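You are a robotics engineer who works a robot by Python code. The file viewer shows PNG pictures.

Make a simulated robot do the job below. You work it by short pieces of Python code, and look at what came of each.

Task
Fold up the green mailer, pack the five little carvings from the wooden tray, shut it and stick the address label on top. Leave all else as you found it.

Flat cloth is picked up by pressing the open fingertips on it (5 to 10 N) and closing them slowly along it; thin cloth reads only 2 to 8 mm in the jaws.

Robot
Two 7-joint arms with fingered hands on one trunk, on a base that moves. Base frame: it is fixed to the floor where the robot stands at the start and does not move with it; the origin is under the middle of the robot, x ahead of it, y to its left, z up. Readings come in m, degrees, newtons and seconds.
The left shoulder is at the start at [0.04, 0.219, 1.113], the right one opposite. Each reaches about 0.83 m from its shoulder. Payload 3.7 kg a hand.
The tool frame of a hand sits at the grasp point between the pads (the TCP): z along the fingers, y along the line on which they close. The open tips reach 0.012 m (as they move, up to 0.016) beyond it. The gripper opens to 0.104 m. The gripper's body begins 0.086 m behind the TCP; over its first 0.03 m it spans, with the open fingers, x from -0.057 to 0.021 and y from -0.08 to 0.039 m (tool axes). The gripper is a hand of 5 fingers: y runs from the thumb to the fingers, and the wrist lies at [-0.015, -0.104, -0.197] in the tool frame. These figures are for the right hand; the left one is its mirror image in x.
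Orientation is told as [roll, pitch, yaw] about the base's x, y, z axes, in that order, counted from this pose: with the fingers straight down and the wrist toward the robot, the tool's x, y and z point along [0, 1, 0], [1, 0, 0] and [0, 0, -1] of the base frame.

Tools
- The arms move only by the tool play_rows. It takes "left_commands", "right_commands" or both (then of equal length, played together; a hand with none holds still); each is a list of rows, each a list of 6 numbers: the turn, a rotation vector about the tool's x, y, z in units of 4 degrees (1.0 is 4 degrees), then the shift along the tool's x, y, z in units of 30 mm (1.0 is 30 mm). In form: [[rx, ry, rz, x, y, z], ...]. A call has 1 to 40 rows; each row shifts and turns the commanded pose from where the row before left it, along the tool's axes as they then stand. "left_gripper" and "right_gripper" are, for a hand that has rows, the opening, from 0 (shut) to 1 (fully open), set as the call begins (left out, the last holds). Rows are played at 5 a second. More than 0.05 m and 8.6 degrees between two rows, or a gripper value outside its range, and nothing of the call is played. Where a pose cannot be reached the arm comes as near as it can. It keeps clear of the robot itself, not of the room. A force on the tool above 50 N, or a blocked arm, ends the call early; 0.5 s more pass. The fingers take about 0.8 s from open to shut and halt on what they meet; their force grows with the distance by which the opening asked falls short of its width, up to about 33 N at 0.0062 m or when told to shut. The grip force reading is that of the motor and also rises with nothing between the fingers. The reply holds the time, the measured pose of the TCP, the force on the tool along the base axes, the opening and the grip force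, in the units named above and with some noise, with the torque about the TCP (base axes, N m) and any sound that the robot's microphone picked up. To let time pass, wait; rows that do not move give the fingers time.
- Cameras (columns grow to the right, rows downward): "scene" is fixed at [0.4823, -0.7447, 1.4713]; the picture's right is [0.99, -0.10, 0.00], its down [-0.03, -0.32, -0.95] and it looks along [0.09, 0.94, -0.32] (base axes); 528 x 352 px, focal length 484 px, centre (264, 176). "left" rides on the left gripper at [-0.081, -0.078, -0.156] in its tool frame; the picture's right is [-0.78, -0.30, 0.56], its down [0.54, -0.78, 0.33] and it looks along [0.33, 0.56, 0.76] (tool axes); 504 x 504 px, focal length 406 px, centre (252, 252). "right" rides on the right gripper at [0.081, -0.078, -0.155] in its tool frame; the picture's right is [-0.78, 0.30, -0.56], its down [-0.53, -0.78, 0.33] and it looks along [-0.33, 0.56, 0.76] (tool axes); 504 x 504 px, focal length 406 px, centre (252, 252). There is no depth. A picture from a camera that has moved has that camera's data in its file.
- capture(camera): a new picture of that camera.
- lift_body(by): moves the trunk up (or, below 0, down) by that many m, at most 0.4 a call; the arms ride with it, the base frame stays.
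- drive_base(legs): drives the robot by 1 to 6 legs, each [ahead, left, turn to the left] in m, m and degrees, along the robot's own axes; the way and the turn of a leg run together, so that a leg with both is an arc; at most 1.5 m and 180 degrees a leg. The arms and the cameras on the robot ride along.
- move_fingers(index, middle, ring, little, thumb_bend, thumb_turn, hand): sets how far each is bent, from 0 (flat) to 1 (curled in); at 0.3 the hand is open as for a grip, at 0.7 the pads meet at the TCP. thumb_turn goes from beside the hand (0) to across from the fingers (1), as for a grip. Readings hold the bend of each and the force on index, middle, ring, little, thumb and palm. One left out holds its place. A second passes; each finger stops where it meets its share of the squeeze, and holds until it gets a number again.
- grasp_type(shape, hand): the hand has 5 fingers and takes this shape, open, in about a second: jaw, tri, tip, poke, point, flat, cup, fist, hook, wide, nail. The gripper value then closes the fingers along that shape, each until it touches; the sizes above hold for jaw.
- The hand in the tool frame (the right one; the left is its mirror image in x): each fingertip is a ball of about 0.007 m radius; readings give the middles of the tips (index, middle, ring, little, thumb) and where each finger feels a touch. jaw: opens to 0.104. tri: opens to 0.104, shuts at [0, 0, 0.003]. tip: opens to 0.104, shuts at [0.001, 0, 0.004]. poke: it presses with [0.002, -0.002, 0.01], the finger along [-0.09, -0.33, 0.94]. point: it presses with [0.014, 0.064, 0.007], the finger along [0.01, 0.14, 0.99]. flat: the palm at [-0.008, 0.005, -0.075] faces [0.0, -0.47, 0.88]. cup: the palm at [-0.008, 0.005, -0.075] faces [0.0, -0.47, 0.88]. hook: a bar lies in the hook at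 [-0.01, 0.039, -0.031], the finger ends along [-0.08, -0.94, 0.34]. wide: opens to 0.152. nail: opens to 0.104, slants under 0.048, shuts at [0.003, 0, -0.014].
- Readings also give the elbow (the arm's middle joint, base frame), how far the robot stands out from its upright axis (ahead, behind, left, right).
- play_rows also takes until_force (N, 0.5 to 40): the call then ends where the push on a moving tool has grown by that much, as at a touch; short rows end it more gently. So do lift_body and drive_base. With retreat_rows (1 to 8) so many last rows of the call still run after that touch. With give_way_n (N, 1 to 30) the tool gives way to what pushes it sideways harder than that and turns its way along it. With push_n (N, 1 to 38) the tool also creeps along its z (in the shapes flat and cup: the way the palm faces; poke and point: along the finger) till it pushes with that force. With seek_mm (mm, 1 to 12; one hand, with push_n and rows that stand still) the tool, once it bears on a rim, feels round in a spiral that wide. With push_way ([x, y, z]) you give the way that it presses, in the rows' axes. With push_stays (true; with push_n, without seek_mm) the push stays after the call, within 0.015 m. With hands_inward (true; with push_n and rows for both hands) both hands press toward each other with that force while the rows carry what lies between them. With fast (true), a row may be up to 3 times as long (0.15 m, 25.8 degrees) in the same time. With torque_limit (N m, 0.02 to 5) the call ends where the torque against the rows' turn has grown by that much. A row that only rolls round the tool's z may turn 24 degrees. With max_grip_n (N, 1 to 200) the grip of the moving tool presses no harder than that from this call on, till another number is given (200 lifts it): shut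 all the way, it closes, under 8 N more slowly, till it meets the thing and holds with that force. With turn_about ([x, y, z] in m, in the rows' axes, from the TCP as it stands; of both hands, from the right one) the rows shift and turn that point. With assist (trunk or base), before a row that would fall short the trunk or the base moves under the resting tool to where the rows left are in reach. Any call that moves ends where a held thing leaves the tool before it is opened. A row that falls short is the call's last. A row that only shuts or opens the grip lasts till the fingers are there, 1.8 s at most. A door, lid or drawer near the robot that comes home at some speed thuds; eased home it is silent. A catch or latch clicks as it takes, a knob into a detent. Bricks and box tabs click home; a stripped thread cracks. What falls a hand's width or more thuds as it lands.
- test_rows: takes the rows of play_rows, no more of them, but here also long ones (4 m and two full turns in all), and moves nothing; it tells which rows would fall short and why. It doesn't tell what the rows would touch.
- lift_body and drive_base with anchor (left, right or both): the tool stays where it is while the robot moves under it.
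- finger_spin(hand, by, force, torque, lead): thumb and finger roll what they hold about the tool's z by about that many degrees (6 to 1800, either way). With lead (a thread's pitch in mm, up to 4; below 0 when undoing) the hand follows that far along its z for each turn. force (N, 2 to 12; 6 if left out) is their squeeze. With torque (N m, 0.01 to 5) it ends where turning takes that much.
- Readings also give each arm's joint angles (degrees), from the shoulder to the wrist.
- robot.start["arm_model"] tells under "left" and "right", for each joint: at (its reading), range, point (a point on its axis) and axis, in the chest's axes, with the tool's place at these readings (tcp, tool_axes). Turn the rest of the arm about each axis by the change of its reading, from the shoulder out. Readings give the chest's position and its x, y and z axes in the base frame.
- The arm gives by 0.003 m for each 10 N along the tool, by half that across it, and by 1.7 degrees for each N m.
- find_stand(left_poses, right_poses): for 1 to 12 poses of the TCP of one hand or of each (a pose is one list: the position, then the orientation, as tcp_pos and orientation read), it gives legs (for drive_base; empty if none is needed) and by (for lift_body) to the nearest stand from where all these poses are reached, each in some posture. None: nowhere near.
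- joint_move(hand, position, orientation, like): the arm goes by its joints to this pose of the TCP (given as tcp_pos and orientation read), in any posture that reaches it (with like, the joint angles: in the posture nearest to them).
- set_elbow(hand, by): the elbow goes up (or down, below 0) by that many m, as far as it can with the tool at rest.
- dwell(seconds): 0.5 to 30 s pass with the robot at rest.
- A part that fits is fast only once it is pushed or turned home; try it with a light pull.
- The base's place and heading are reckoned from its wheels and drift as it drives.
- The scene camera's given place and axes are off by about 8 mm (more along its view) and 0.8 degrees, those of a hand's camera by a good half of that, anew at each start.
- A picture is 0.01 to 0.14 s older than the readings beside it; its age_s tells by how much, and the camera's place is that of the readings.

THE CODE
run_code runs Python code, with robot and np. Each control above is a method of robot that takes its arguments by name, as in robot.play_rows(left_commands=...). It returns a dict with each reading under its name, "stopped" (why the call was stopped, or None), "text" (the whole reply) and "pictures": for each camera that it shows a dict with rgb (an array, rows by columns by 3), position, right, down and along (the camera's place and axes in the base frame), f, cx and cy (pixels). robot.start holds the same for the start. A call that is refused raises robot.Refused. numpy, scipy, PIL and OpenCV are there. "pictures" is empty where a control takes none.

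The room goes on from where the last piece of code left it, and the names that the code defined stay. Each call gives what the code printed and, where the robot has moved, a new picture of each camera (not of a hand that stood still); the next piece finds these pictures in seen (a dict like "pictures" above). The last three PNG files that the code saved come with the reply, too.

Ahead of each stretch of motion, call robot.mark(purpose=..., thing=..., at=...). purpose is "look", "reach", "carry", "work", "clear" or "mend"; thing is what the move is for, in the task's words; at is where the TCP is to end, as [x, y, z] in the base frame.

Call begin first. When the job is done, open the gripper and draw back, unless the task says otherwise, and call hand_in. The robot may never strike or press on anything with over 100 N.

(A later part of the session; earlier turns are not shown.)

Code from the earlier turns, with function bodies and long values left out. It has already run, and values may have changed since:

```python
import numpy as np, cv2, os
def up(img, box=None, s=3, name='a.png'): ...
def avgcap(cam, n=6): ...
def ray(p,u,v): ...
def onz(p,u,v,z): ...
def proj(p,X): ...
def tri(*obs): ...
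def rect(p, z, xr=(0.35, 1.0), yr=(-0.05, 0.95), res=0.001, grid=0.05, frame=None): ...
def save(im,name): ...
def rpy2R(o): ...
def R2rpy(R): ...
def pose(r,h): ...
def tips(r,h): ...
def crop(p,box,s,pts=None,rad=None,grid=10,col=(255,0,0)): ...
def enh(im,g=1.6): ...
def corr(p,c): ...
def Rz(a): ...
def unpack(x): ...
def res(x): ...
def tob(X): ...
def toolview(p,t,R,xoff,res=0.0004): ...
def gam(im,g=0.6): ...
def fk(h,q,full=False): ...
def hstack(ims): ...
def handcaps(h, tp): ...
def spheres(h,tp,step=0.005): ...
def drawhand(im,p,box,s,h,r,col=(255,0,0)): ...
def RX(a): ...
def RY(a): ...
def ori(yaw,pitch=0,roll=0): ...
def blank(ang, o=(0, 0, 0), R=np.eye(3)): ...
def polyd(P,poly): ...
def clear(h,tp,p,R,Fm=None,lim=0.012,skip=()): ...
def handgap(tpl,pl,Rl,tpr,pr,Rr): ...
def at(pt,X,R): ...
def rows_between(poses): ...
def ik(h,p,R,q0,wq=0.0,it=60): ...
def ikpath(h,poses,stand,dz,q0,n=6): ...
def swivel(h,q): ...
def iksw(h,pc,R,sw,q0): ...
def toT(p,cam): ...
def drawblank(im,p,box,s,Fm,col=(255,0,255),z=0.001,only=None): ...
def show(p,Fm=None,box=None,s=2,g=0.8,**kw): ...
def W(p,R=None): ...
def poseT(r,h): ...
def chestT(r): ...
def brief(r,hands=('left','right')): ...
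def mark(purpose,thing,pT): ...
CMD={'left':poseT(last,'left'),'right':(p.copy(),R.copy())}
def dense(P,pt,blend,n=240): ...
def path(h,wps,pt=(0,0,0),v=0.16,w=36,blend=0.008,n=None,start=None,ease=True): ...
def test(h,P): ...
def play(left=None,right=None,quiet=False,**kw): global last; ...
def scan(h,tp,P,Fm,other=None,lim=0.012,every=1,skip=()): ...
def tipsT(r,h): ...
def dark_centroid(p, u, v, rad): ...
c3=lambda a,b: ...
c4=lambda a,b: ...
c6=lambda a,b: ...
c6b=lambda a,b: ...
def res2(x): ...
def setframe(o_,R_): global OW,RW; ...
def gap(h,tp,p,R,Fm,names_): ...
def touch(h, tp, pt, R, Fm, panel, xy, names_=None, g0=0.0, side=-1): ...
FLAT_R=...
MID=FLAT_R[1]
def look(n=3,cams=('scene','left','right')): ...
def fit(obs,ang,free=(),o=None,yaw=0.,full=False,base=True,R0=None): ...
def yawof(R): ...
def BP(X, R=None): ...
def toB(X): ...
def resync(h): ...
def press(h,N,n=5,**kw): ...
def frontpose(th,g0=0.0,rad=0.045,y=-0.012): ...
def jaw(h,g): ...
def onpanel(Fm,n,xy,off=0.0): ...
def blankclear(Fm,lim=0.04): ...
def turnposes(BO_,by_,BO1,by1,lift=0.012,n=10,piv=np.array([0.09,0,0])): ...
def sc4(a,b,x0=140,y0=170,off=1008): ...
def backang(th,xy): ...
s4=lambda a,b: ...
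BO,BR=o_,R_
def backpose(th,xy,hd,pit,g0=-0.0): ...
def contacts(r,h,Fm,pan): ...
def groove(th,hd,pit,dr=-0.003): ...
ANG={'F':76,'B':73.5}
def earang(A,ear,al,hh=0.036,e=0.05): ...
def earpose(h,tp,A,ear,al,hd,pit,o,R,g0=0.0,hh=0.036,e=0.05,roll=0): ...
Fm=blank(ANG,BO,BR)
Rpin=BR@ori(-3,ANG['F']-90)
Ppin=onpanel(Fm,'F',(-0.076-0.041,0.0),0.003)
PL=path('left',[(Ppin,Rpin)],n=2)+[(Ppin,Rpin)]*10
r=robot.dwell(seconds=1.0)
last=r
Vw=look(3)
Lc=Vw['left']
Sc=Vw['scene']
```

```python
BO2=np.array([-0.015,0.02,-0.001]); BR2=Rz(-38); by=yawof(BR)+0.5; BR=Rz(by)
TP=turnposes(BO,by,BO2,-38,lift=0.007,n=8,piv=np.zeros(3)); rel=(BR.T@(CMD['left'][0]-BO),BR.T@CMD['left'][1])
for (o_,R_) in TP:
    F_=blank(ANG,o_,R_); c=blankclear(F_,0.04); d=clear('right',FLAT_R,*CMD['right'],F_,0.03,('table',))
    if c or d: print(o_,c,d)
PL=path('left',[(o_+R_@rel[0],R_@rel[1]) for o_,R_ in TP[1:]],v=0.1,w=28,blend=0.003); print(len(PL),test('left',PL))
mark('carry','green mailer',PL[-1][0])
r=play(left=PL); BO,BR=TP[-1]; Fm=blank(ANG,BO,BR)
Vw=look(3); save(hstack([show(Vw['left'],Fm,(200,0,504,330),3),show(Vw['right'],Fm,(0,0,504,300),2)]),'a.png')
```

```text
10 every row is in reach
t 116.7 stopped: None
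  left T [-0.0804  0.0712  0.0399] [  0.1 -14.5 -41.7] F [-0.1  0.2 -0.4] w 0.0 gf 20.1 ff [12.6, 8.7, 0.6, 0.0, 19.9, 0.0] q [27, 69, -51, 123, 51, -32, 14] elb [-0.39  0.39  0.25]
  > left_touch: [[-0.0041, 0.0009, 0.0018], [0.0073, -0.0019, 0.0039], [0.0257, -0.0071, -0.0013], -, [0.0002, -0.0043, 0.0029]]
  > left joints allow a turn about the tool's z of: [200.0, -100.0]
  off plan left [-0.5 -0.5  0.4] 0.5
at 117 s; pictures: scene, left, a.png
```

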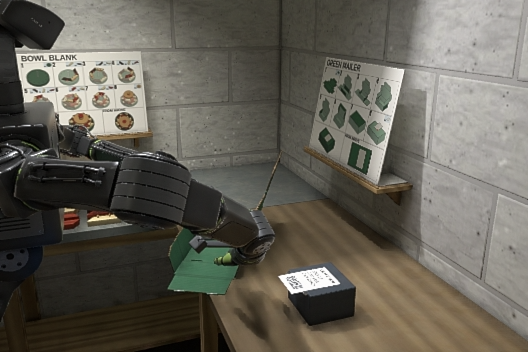

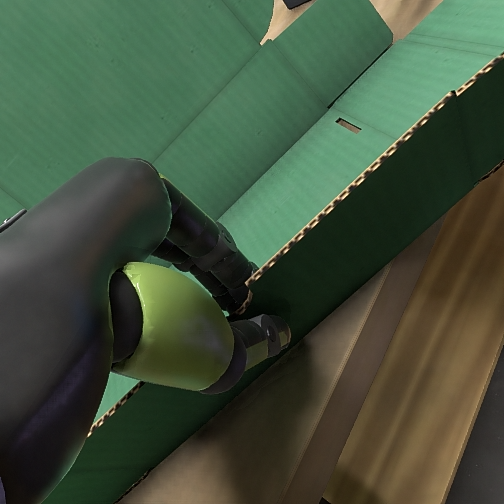

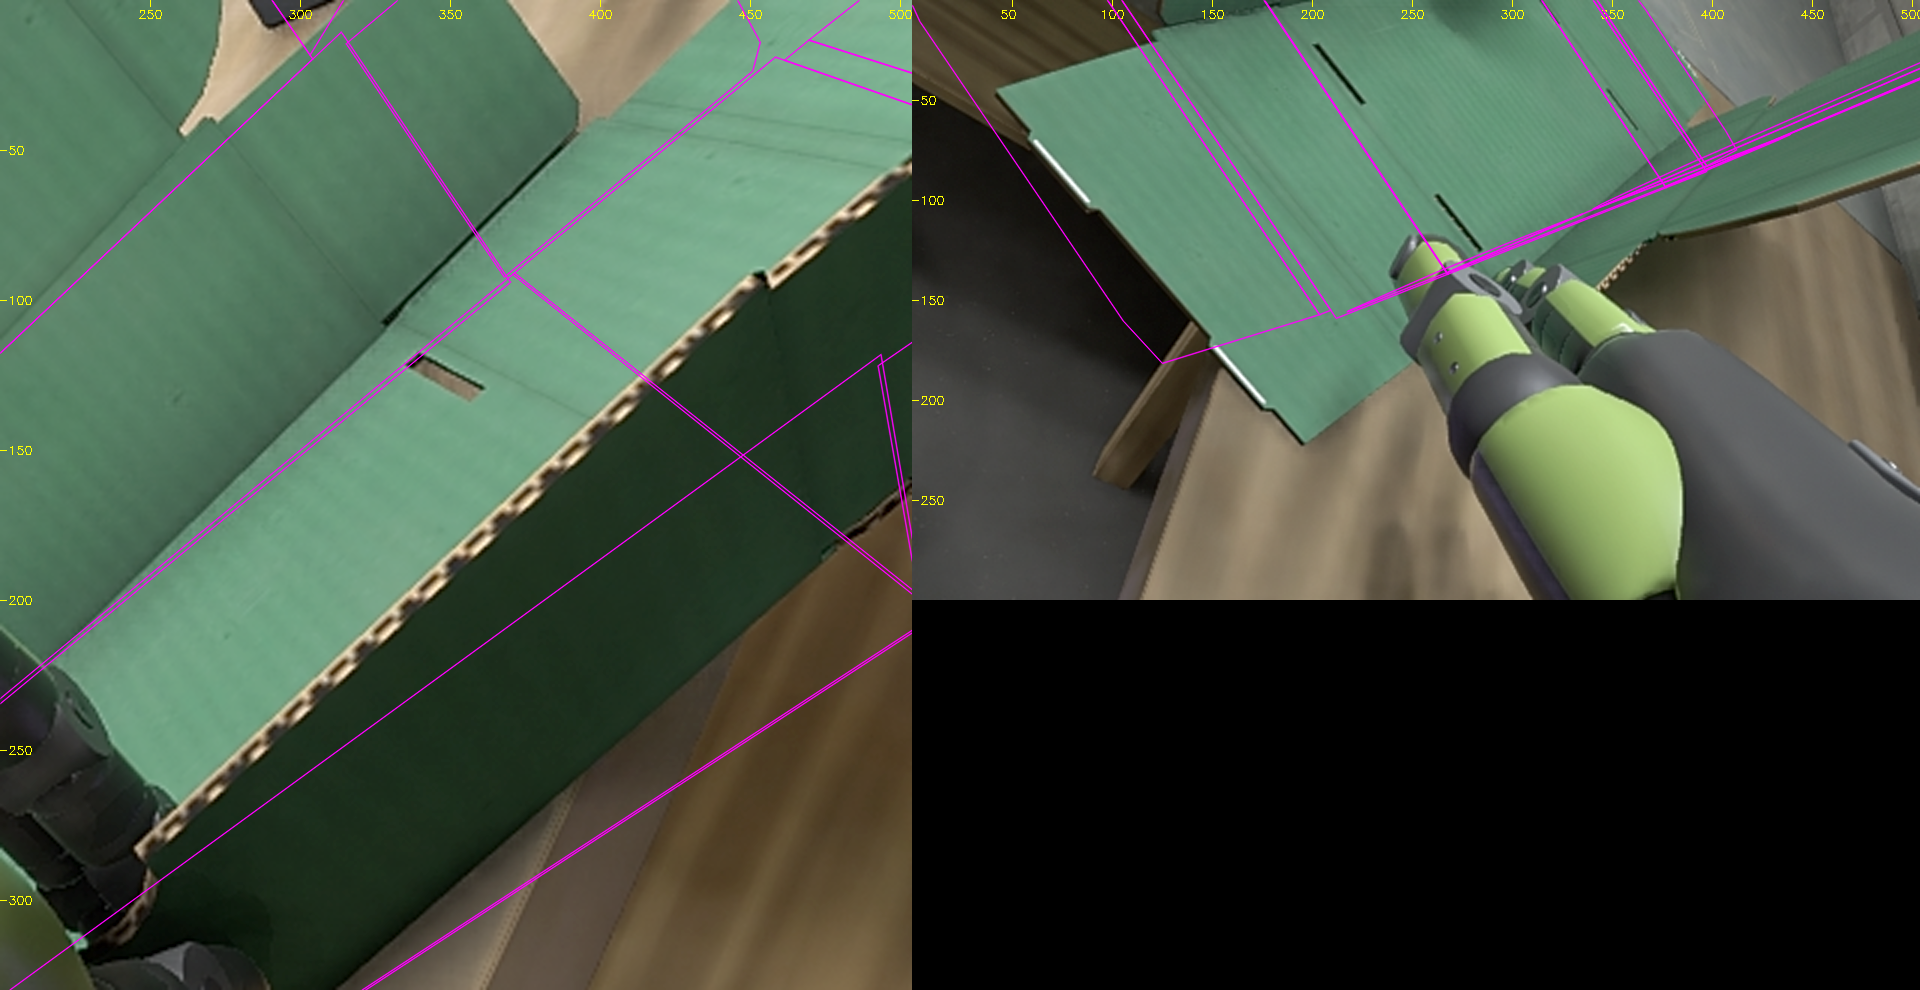

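```python
Lc=Vw['left']; Rc=Vw['right']; r2=lambda a,b,off=912:((a-off)/2,b/2)
obs=[(Lc,'base',(.0398,-.1116),dark_centroid(Lc,348.5,125.5,24)),(Lc,'base',(.076,-.116),(328,108)),(Lc,'lid',(.145,-.1075),(260,45)),(Lc,'F',(-.144,-.1155,0),(453,92)),(Lc,'F',(-.144,-.011,0),(247,284)),
(Rc,'IR',(-.0692,-.260),r2(998,90)),(Rc,'IR',(.0692,-.260),r2(1305,442)),(Rc,'base',(-.0398,-.1116),r2(1339,73)),(Rc,'base',(.0398,-.1116),r2(1460,222))]
a_,BO,BR=fit(obs,ANG,['F','B'],yaw=-28); by=yawof(BR)
```

```text
fit o [-0.0074  0.0312 -0.001 ] rpy [  0.    0.  -28.5] {'F': 79.9, 'B': 69.3} res [ 1.9  1.   2.9  1.6  3.4  2.7 -1.4  2.   1.5 -0.3  0.4  2.4 -0.2 -0.2  0.2  1.8 -0.7  0.8]
at 117 s; pictures: none, as the robot has not moved
```

```python
rel=(BR.T@(CMD['left'][0]-BO),BR.T@CMD['left'][1])
BO2=np.array([-0.022,0.026,-0.001]); BR2=Rz(-33)
PL=path('left',[(BO2+BR2@rel[0],BR2@rel[1])],v=0.04,w=12)
mark('carry','green mailer',PL[-1][0]); r=play(left=PL,quiet=True); BO,BR=BO2,BR2; by=-33
hold4=at(jaw('left',1)[1],BP((-0.014,0.05,0.0105)),BR@ori(0,2.5,0))
PL=[CMD['left']]*4+path('left',[hold4],v=0.07)
mark('reach','base of the green mailer',hold4[0])
r=play(left=PL,left_gripper=1.0,max_grip_n=200); print(toB(tipsT(r,'left')))
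def press(h,N,n=5,**kw):
    p0,R0_=CMD[h]; r=play(**{h:[CMD[h]]*(n+1)},push_n=N,push_stays=True,**kw); p,R=poseT(r,h)
    z=R0_[:,2]; CMD[h]=(p0+z*((p-p0)@z+N*0.00052),R0_); return r
mark('work','base of the green mailer',hold4[0])
r=press('left',18,6); print(toB(tipsT(r,'left')))
Fm=blank(ANG,BO,BR); Vw=look(3); save(hstack([show(Vw['left'],Fm,(200,0,504,330),3),show(Vw['right'],Fm,(0,0,504,300),2)]),'b.png')
```

```text
t 125.1 stopped: None
  left T [-0.0635  0.0975  0.0173] [ -0.4   2.2 -32.8] F [ 0.6 -0.7  0.5] w 0.0993 gf 0.1 ff [0.1, 0.0, 0.1, 0.1, 0.0, 0.0] q [37, 61, -54, 116, 54, -56, 18] elb [-0.35  0.37  0.23]
  > left joints allow a turn about the tool's z of: [190.0, -80.0]
  off plan left [-1.7 -0.8  0.3] 0.6
[[-0.0153  0.0311  0.012 ]
 [-0.015   0.0482  0.011 ]
 [-0.015   0.0658  0.0155]
 [-0.0166  0.0804  0.0339]
 [-0.1333  0.0365  0.0173]]
t 126.8 stopped: None
  left T [-0.0606  0.0956  0.0132] [  0.2  -0.3 -32.9] F [-4.7  3.4 17.7] w 0.1036 gf 0.0 ff [0.0, 18.2, 0.0, 0.1, 0.0, 0.0] q [35, 61, -53, 116, 51, -52, 18] elb [-0.35  0.37  0.23]
  > left_mean force: [-3.12, 0.79, 12.11]
  > left_touch: [-, [0.0091, 0.0598, 0.0119], -, -, -]
  > right_mean force: [-0.18, 0.03, -0.16]
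  > left joints allow a turn about the tool's z of: [190.0, -80.0]
  off plan left [ 1.2 -2.8 -3.8] 2.8
[[-0.0116  0.031   0.0104]
 [-0.0138  0.048   0.0101]
 [-0.0114  0.0656  0.0142]
 [-0.0138  0.08    0.0328]
 [-0.1297  0.0366  0.0106]]
at 127 s; pictures: scene, left, b.png
```

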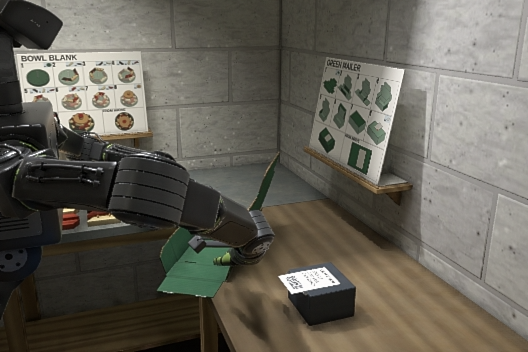

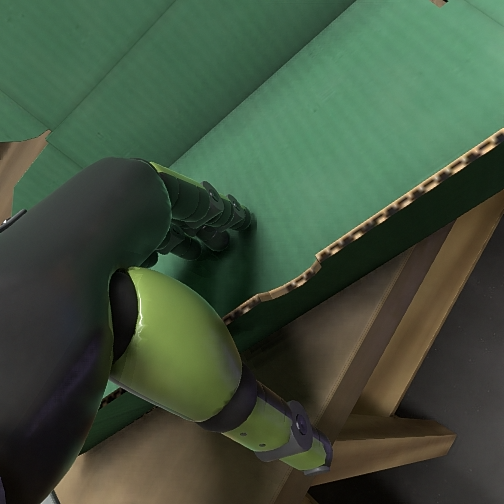

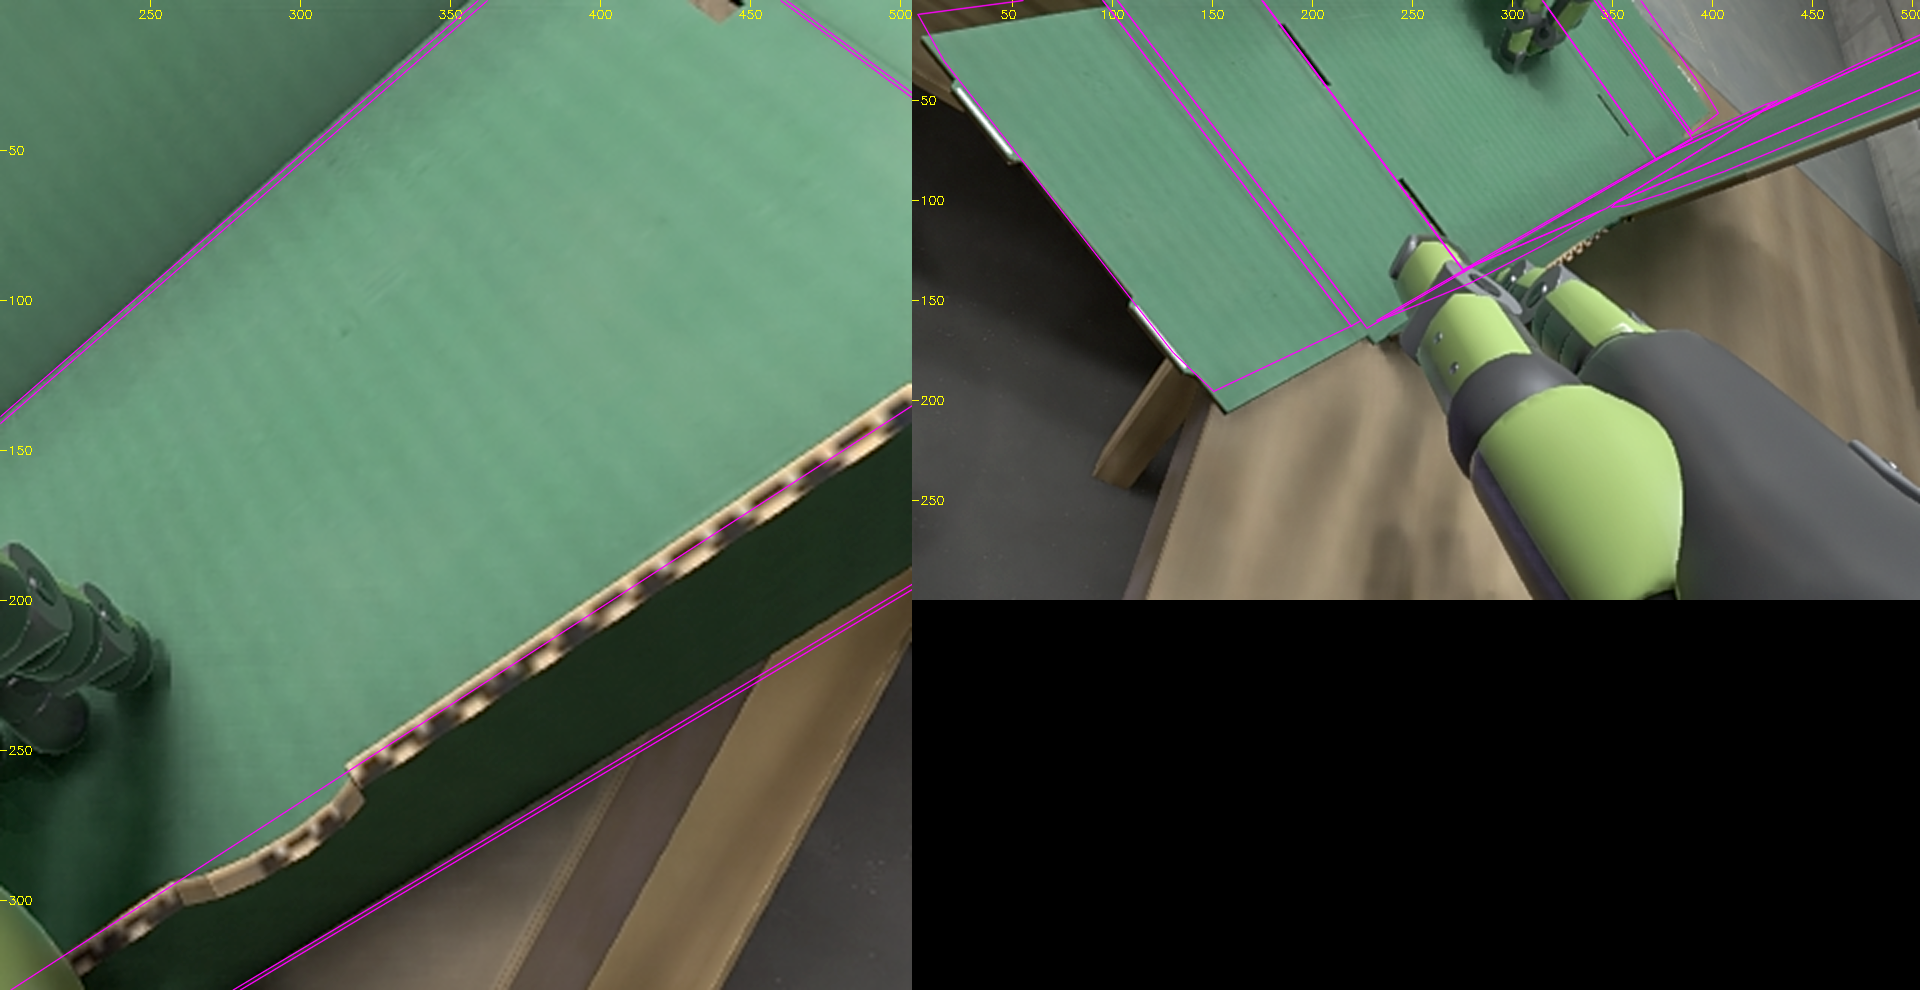

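```python
Lc=Vw['left']; Rc=Vw['right']
obs=[(Lc,'F',(-.144,-.011,0),(317,258)),(Lc,'F',(-.144,.011,0),(258,296)),(Lc,'lid',(.145,.1075),(50,130)),
(Rc,'IR',(-.0692,-.260),r2(922,37)),(Rc,'IR',(.0692,-.260),r2(1226,412)),(Rc,'base',(-.0398,-.1116),r2(1306,54)),(Rc,'base',(.0398,-.1116),r2(1422,207)),(Rc,'base',(.0398,.1116),r2(1613,115)),(Rc,'SR',(.076,-.1875),r2(1376,343))]
a_,BO,BR=fit(obs,ANG,['F','B'],yaw=-32); by=yawof(BR); Fm=blank(ANG,BO,BR)
schB=[(0,113,0),(25,110,0),(50,103,2),(75,95,6),(100,85,10),(120,76,14),(135,70,16)]
wB=[earpose('right',FLAT_R,ANG,'eBR',al,hd,pit,BO,BR)[0] for al,hd,pit in schB]
preB=at(MID,wB[0][0]+wB[0][1]@MID+BR@np.array([0.02,-0.012,0.03]),wB[0][1])
print(preB[0]+preB[1]@MID,clear('right',FLAT_R,*preB,Fm,0.05),'|',clear('right',FLAT_R,*wB[0],Fm,0.04))
cp,cR=chestT(last); q0=np.array(last['right_joint angles'])
q1,c,mg=iksw('right',cR.T@(preB[0]-cp),cR.T@preB[1],50,np.array([36,43,-44,101,77,-69,-40.])); print(q0,q1,mg)
for s in np.linspace(0,1,9):
    X,T_,pts,axs=fk('right',q0+(q1-q0)*s,True); X=cp+cR@X; T_=cR@T_
    print(round(s,2),'tip',X+T_@MID,np.round(R2rpy(T_)),clear('right',FLAT_R,X,T_,Fm,0.03))
```

```text
fit o [-0.0204  0.0234 -0.001 ] rpy [  0.    0.  -32.2] {'F': 74.4, 'B': 73.4} res [ 0.4 -0.8  1.6 -0.3  1.8  1.   1.6 -1.5  0.4 -1.5  1.1 -0.3  1.6  0.5  3.1  0.  -0.  -1.3]
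[-0.0022 -0.1971  0.0557] disp:little 44 label:little 36 eBR:index 22 DR:index 47 | table:middle 21 label:palm 33 eBR:index -0 SR:index 31 rimR:index 33 IR:index 34
[ 105.5   53.1 -133.9  101.2  -40.4   32.2  109.5] [ 37.7173  37.5877 -32.9105  92.4509  78.8318 -82.6253 -50.0858] 32.374657793053515
0.0 tip [-0.0338 -0.215   0.0764] [-0. -3. 80.] 
0.12 tip [ 0.0249 -0.1516  0.1491] [-15. -19.  81.] lid:middle 12 DR:index -2
0.25 tip [ 0.0854 -0.1307  0.2082] [-28. -29.  78.] lid:index 5 T:index 4 DR:thumb -7
0.38 tip [ 0.1419 -0.1438  0.2352] [-34. -32.  69.] T:thumb 28
0.5 tip [ 0.182  -0.1747  0.2208] [-35. -27.  58.] 
0.62 tip [ 0.1911 -0.2039  0.1707] [-30. -17.  50.] 
0.75 tip [ 0.1594 -0.216   0.1074] [-23.  -5.  52.] 
0.88 tip [ 0.0899 -0.2088  0.0614] [-11.   3.  63.] 
1.0 tip [-0.0022 -0.1971  0.0557] [ 0.  0. 81.] eBR:index 22
at 127 s; pictures: none, as the robot has not moved
```

```python
def jcheck(h,tp,q0,q1,Fm,n=25,other=None,lim=0.06):
    worst=(1e9,'')
    for s in np.linspace(0,1,n)[1:-1]:
        X,T_,pts,axs=fk(h,q0+(q1-q0)*s,True); X=cp+cR@X; T_=cR@T_
        c=clear(h,tp,X,T_,Fm,lim).split(' ')
        for a_,b_ in zip(c[0::2],c[1::2]):
            if float(b_)<worst[0]: worst=(float(b_),a_,round(s,2))
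        if other is not None:
            g=(handgap(other[0],*other[1],tp,X,T_) if h=='right' else handgap(tp,X,T_,other[0],*other[1]))
            if g[0]<worst[0]: worst=(g[0],'hand '+g[1]+g[2],round(s,2))
    return worst
schF=[(0,88,-5),(25,88,-3),(50,90,0),(75,94,5),(100,100,10),(120,106,14),(135,110,16)]
wF=[earpose('right',FLAT_R,ANG,'eFR',al,hd,pit,BO,BR)[0] for al,hd,pit in schF]
print(wF[0][0]+wF[0][1]@MID,clear('right',FLAT_R,*wF[0],Fm,0.03))
oth=(jaw('left',1),poseT(last,'left'))
for off in ((-0.02,-0.02,0.02),(-0.01,-0.05,0.04),(0.02,-0.10,0.05),(0.06,-0.12,0.05)):
    pre=at(MID,wF[0][0]+wF[0][1]@MID+BR@np.array(off),wF[0][1])
    for sw in (45,65,85):
        q1,c,mg=iksw('right',cR.T@(pre[0]-cp),cR.T@pre[1],sw,np.array([36,43,-60,120,30,-69,40.]))
        print(off,sw,np.round(q1),round(mg),jcheck('right',FLAT_R,q0,q1,Fm,other=oth))
```

```text
[-0.2064 -0.0545  0.0261] eFR:ring 0
(-0.02, -0.02, 0.02) 45 [ 20.  40. -76. 148.   8. -75.  33.] -4 (1.0, 'eFR:ring', np.float64(0.92))
(-0.02, -0.02, 0.02) 65 [  45.   40. -100.  148.    6.  -73.   53.] -4 (-1.0, 'eFR:middle', np.float64(0.83))
(-0.02, -0.02, 0.02) 85 [  66.   34. -121.  148.    2.  -71.   74.] -4 (-4.0, 'eFR:middle', np.float64(0.79))
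(-0.01, -0.05, 0.04) 45 [ 11.  45. -65. 154.  12. -75.  26.] -10 (7.0, 'DR:little', np.float64(0.12))
(-0.01, -0.05, 0.04) 65 [ 38.  49. -91. 154.   8. -72.  46.] -10 (9.0, 'DR:little', np.float64(0.17))
(-0.01, -0.05, 0.04) 85 [  64.   44. -118.  154.    3.  -70.   67.] -10 (12.0, 'DR:little', np.float64(0.21))
(0.02, -0.1, 0.05) 45 [-23.  43. -22. 158.  30. -72.  -2.] -14 (6.0, 'DR:little', np.float64(0.08))
(0.02, -0.1, 0.05) 65 [ -7.  59. -41. 158.  24. -63.  17.] -14 (9.0, 'DR:little', np.float64(0.12))
(0.02, -0.1, 0.05) 85 [ 31.  69. -82. 158.  13. -57.  39.] -14 (18.0, 'DR:little', np.float64(0.17))
(0.06, -0.12, 0.05) 45 [-29.  35.  -1. 155.  48. -76. -18.] -11 (-4.0, 'DR:little', np.float64(0.08))
(0.06, -0.12, 0.05) 65 [-26.  54.  -9. 155.  44. -62.  -3.] -11 (4.0, 'DR:little', np.float64(0.08))
(0.06, -0.12, 0.05) 85 [-13.  72. -28. 155.  35. -49.  15.] -11 (7.0, 'DR:little', np.float64(0.12))
at 127 s; pictures: none, as the robot has not moved
```

```python
print(clear('right',FLAT_R,CMD['right'][0]+[-0.045,-0.01,0],CMD['right'][1],Fm,0.05),clear('right',FLAT_R,CMD['right'][0]+[-0.09,-0.02,0],CMD['right'][1],Fm,0.05))
mark('reach','ears of the green mailer',CMD['right'][0]+[-0.09,-0.02,0])
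r=robot.drive_base(legs=[[-0.09,-0.02,0]],anchor='left'); last=r; brief(r); print(chestT(r)[0],r['robot x, y, heading'])
resync('right')
Vw=look(3); save(hstack([show(Vw['left'],Fm,(0,0,504,400),2),show(Vw['right'],Fm,(0,0,480,300),2)]),'b.png')
```

```text
t 129.4 stopped: None
  left T [-0.0581  0.0964  0.0109] [  0.1  -0.4 -33.1] F [-4.1  1.9 17.8] w 0.1041 gf 0.0 ff [0.0, 16.9, 0.1, 0.1, 0.1, 0.0] q [44, 51, -53, 94, 62, -53, 2] elb [-0.39  0.31  0.22]
  right T [-0.1504 -0.3345  0.0533] [ 0.  -2.9 79.8] F [0.5 0.5 0.4] w 0.0 gf 0.0 ff [0.1, 0.0, 0.0, 0.0, 0.1, 0.0] q [106, 53, -134, 101, -40, 32, 110] elb [-0.35 -0.6   0.4 ]
  > left_touch: [-, [0.0088, 0.062, 0.0116], -, -, -]
[-0.5871 -0.1406  0.3605] [-0.025, 0.2355, 14.1]
at 129 s; pictures: scene, right, b.png
```

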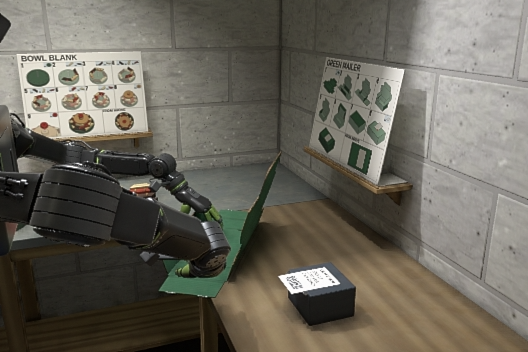

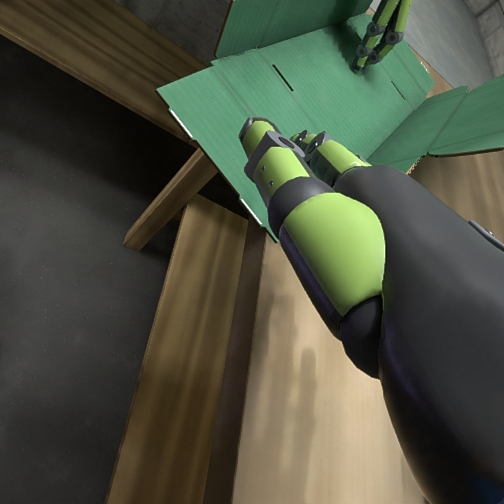

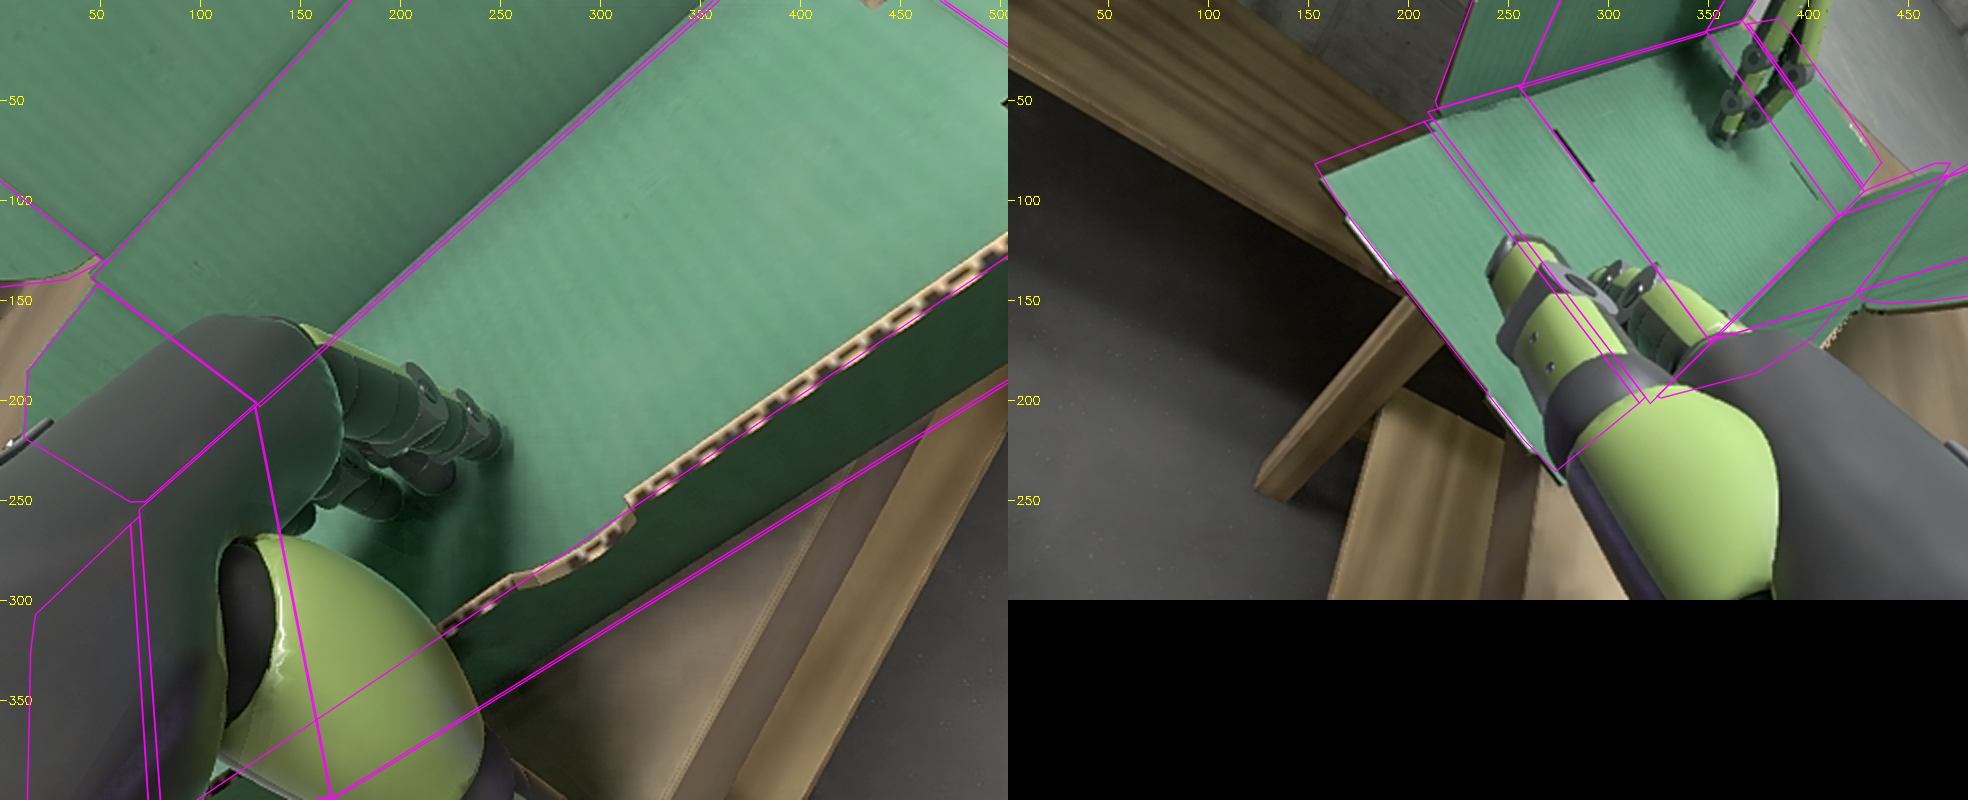

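```python
Lc=Vw['left']; Rc=Vw['right']; Sc=Vw['scene']; r3=lambda a,b:((a-1008)/2,b/2)
obs=[(Lc,'F',(-.144,-.011,0),(314,249.5)),(Lc,'F',(-.144,.011,0),(257,289)),(Lc,'lid',(.145,.1075),(49,128)),
(Rc,'IR',(-.0692,-.260),r3(1319,177)),(Rc,'IR',(.0692,-.260),r3(1564,485)),(Rc,'base',(-.0398,-.1116),r3(1575,156)),(Rc,'base',(.0398,.1116),r3(1805,181)),(Rc,'lid',(.145,-.1075),r3(1862,309))]
a_,BO,BR=fit(obs,ANG,['F','B'],yaw=-32); by=yawof(BR); Fm=blank(ANG,BO,BR)
save(show(Sc,Fm,(140,130,370,335),5),'a.png')
cp,cR=chestT(last); q0=np.array(last['right_joint angles']); oth=(jaw('left',1),poseT(last,'left'))
schF=[(0,72,2),(25,76,3),(50,82,5),(75,90,8),(100,98,12),(120,105,14),(135,110,16)]
wF=[earpose('right',FLAT_R,ANG,'eFR',al,hd,pit,BO,BR)[0] for al,hd,pit in schF]
wB=[earpose('right',FLAT_R,ANG,'eBR',al,hd,pit,BO,BR)[0] for al,hd,pit in schB]
for nm,w0,offs in (('F',wF[0],((-0.03,-0.03,0.02),(-0.02,-0.05,0.04),(0.0,-0.08,0.05))),('B',wB[0],((0.0,-0.07,0.04),(-0.04,-0.08,0.05)))):
  for off in offs:
    pre=at(MID,w0[0]+w0[1]@MID+BR@np.array(off),w0[1])
    for sw in (45,65):
        q1,c,mg=iksw('right',cR.T@(pre[0]-cp),cR.T@pre[1],sw,np.array([36,43,-60,120,30,-69,40.]))
        print(nm,off,sw,np.round(q1),round(mg),jcheck('right',FLAT_R,q0,q1,Fm,other=oth))
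```

```text
fit o [-0.016   0.0225 -0.001 ] rpy [  0.   0. -32.] {'F': 74.8, 'B': 71.0} res [ 0.9 -0.1  0.9 -0.9  3.5 -0.1  3.6 -1.4  1.  -2.8  1.8 -1.4  2.4 -0.8  2.  -2. ]
F (-0.03, -0.03, 0.02) 45 [ 33.  23. -75. 138.  16. -95.  48.] 6 (14.0, 'eFR:ring', np.float64(0.92))
F (-0.03, -0.03, 0.02) 65 [ 53.  25. -92. 138.  22. -89.  66.] 6 (10.0, 'eFR:middle', np.float64(0.88))
F (-0.02, -0.05, 0.04) 45 [ 33.  26. -70. 143.  19. -98.  46.] 1 (30.0, 'eFR:middle', np.float64(0.92))
F (-0.02, -0.05, 0.04) 65 [ 53.  29. -88. 143.  25. -91.  64.] 1 (25.0, 'eFR:middle', np.float64(0.88))
F (0.0, -0.08, 0.05) 45 [ 28.  31. -61. 148.  22. -98.  40.] -4 (48.0, 'eFR:middle', np.float64(0.92))
F (0.0, -0.08, 0.05) 65 [ 49.  37. -81. 148.  27. -89.  58.] -4 (46.0, 'eFR:middle', np.float64(0.92))
B (0.0, -0.07, 0.04) 45 [ 44.  33. -31.  80.  78. -87. -57.] 28 (13.0, 'DR:ring', np.float64(0.17))
B (0.0, -0.07, 0.04) 65 [ 54.  42. -53.  80.  93. -74. -56.] 41 (1.0, 'disp:ring', np.float64(0.83))
B (-0.04, -0.08, 0.05) 45 [ 38.  35. -28.  92.  77. -88. -50.] 27 (8.0, 'T:middle', np.float64(0.33))
B (-0.04, -0.08, 0.05) 65 [ 50.  46. -50.  92.  90. -73. -49.] 42 (12.0, 'DR:ring', np.float64(0.21))
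at 129 s; pictures: a.png
```

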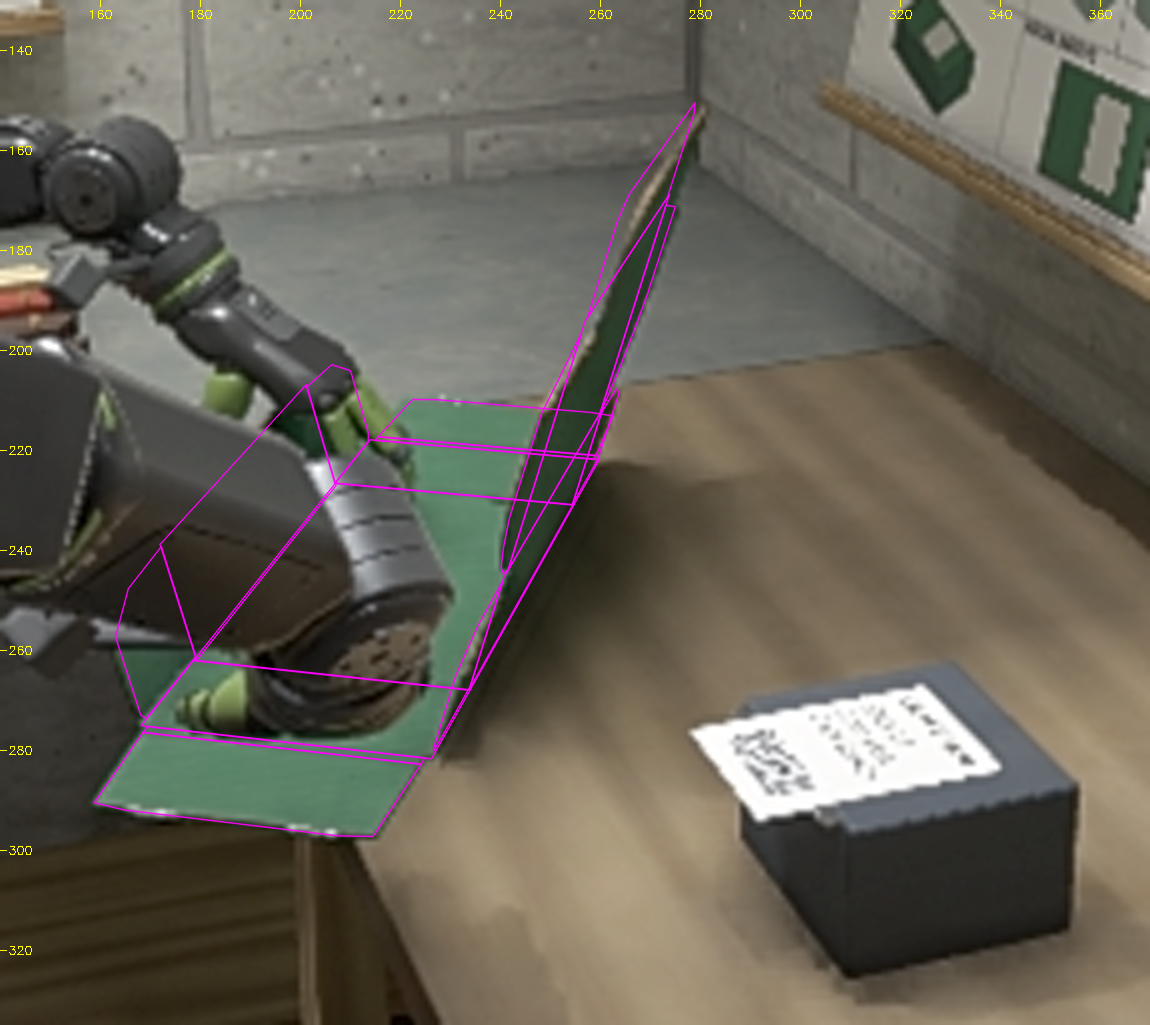

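```python
ANG={'F':75,'B':72.5}
pre=at(MID,wF[0][0]+wF[0][1]@MID+BR@np.array((-0.028,-0.036,0.033)),wF[0][1])
q1,c,mg=iksw('right',cR.T@(pre[0]-cp),cR.T@pre[1],42,np.array([36,43,-60,120,30,-69,40.])); print(q1,mg,jcheck('right',FLAT_R,q0,q1,Fm,other=oth))
def jmove(h,P,q):
    global last
    pw,Rw=W(*P); r=robot.joint_move(hand=h,position=[float(v) for v in pw],orientation=[float(v) for v in R2rpy(Rw)],like=[float(v) for v in q]); last=r; CMD[h]=P; brief(r); print('  off',np.round((poseT(r,h)[0]-P[0])*1000,1)); return r
mark('reach','right front ear of the green mailer',pre[0])
r=jmove('right',pre,q1)
Vw=look(2,('right','scene')); save(hstack([show(Vw['right'],Fm,(0,0,480,400),2),show(Vw['scene'],Fm,(110,130,340,335),4)]),'b.png')
```

```text
[ 31.1648  22.1608 -70.6058 140.1435  16.189  -98.5046  44.5739] 3.856517266456649 (26.0, 'eFR:middle', np.float64(0.88))
t 133.5 stopped: None
  left T [-0.058   0.0965  0.0105] [  0.1  -0.8 -33.1] F [-3.9  0.8 18.5] w 0.1041 gf 0.1 ff [0.0, 18.3, 0.0, 0.1, 0.0, 0.0] q [44, 51, -53, 94, 62, -52, 1] elb [-0.39  0.32  0.21]
  right T [-0.3275 -0.1334  0.0474] [ 0.   2.1 39.9] F [0.1 0.4 0.4] w 0.0 gf 0.1 ff [0.0, 0.1, 0.0, 0.0, 0.0, 0.0] q [30, 22, -69, 140, 16, -99, 43] elb [-0.39 -0.46  0.11]
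  > left_touch: [-, [0.0082, 0.0621, 0.0108], -, -, -]
  off [ 0.6 -1.   0. ]
at 134 s; pictures: scene, right, b.png
```

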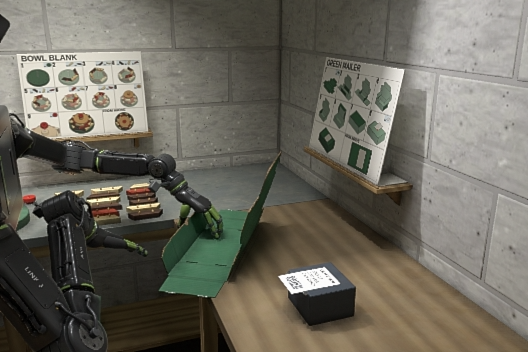

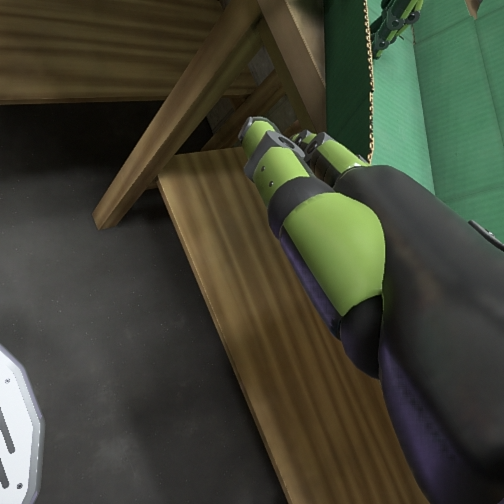

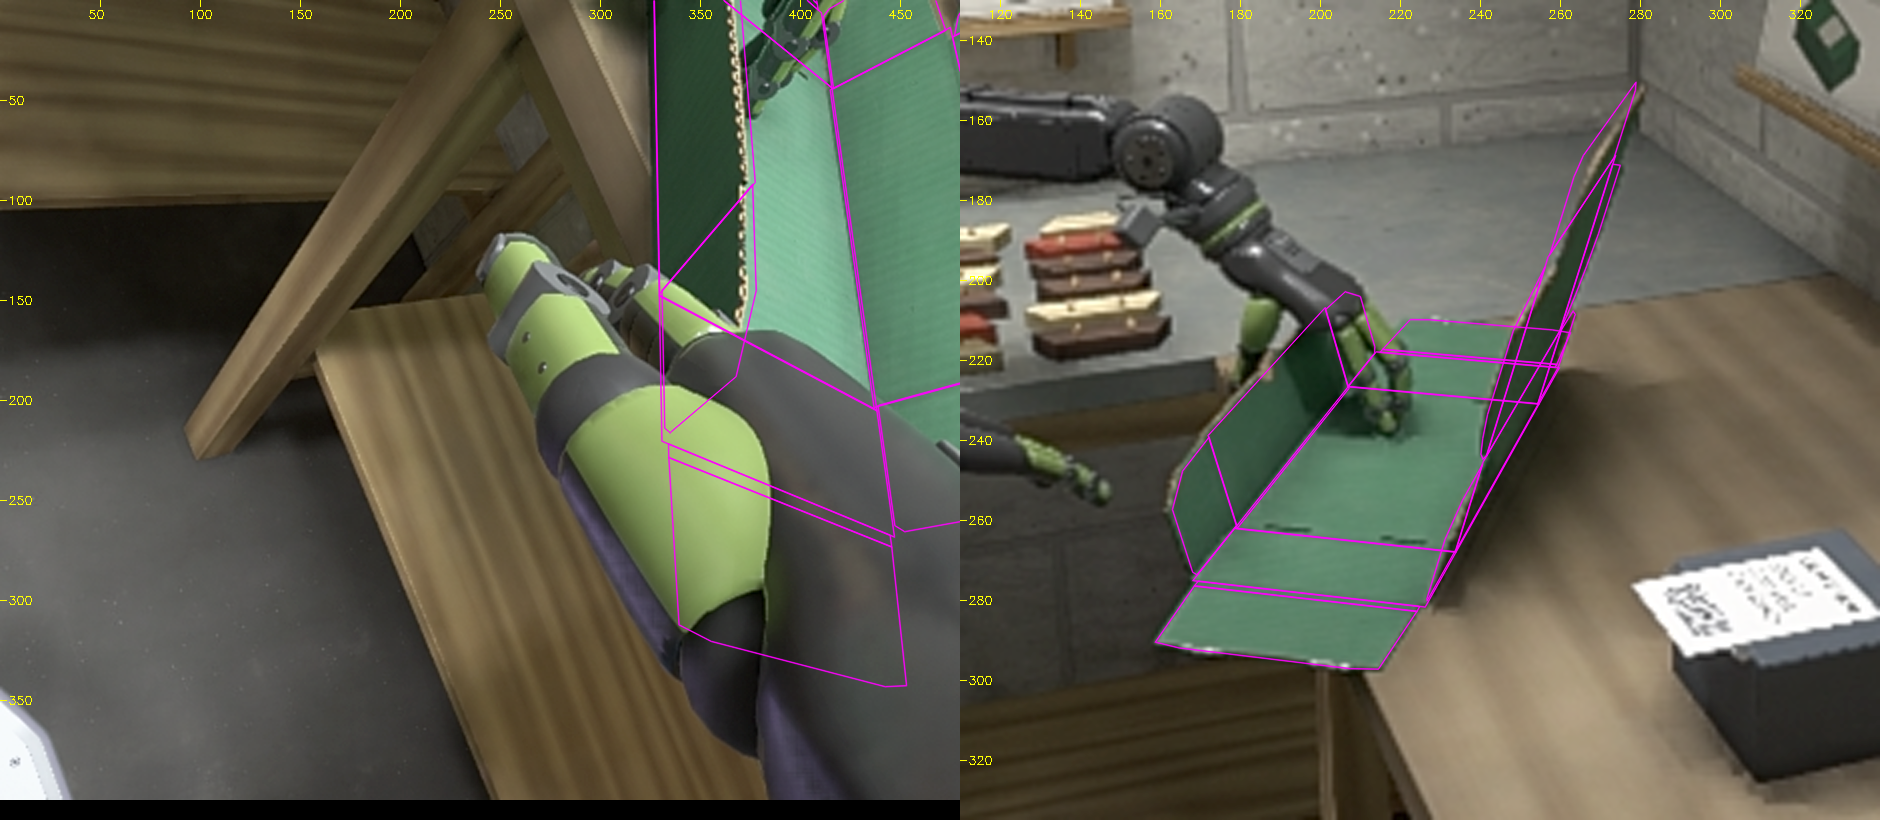

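```python
def lead(h,tp,w_,F_,pan):
    L=((w_[0]+np.array(tp)@w_[1].T)-F_[pan][1])@F_[pan][0]; i=np.argmax(L[:4,2]); return i,L[i].round(3)
schF=[(0,70,2,.037),(25,74,3,.038),(50,78,5,.040),(75,88,8,.044),(100,98,12,.047),(120,105,14,.047),(135,110,16,.045)]
wF=[]
for al,hd,pit,e in schF:
    w_,F_=earpose('right',FLAT_R,ANG,'eFR',al,hd,pit,BO,BR,e=e,hh=0.033); wF.append(w_); print(al,lead('right',FLAT_R,w_,F_,'eFR'),clear('right',FLAT_R,*w_,F_,0.015))
w0=(wF[0][0]+BR@np.array([-0.012,-0.004,0.002]),wF[0][1])
PR=path('right',[w0]+wF,pt=MID,v=0.07,w=30,blend=0.003); PR+=[PR[-1]]*2; print(len(PR),test('right',PR))
mark('work','right front ear of the green mailer',PR[-1][0])
r=play(right=PR); contacts(r,'right',F_,'eFR')
Vw=look(2); save(hstack([show(Vw['right'],F_,(150,0,504,300),2),show(Vw['scene'],F_,(130,170,290,320),5)]),'b.png')
```

```text
0 (np.int64(3), array([-0.121, -0.192, -0.005])) eFR:little 0
25 (np.int64(3), array([-0.124, -0.203, -0.003])) eFR:ring -0
50 (np.int64(2), array([-0.114, -0.177, -0.008])) eFR:ring 0
75 (np.int64(1), array([-0.109, -0.159, -0.008])) eFR:middle -0
100 (np.int64(1), array([-0.109, -0.162, -0.008])) eFR:middle 0
120 (np.int64(1), array([-0.109, -0.162, -0.008])) eFR:middle -0
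135 (np.int64(0), array([-0.126, -0.141, -0.008])) eFR:index -0
21 every row is in reach
t 138.4 stopped: None
  right T [-0.1427 -0.1229  0.0571] [-0.1 15.6 78. ] F [ 0.4 -0.5  0.6] w 0.0959 gf 0.0 ff [1.2, 0.0, 0.0, 0.0, 0.1, 0.0] q [58, 14, -62, 90, 63, -86, -14] elb [-0.28 -0.42  0.2 ]
  > left_mean force: [-4.49, -0.34, 18.8]
  > left_touch: [-, [0.009, 0.0622, 0.0104], -, -, -]
  > right_mean force: [0.09, -1.07, 0.2]
  > right_touch: [[0.0153, 0.1023, -0.0238], -, -, -, -]
  > right joints allow a turn about the tool's z of: [160.0, -90.0]
  off plan right [ 0.2  1.1 -0.4] 0.4
  finger 0 touch on eFR [-0.1267 -0.1402  0.    ]
  force in panel axes [-0.0107  0.3754 -1.0257]
  tips [[-0.1266, -0.1411, -0.0074], [-0.1124, -0.1618, -0.0059], [-0.1092, -0.1799, -0.0214], [-0.1135, -0.1957, -0.0503], [-0.1622, -0.1124, -0.035]]
at 138 s; pictures: scene, right, b.png
```

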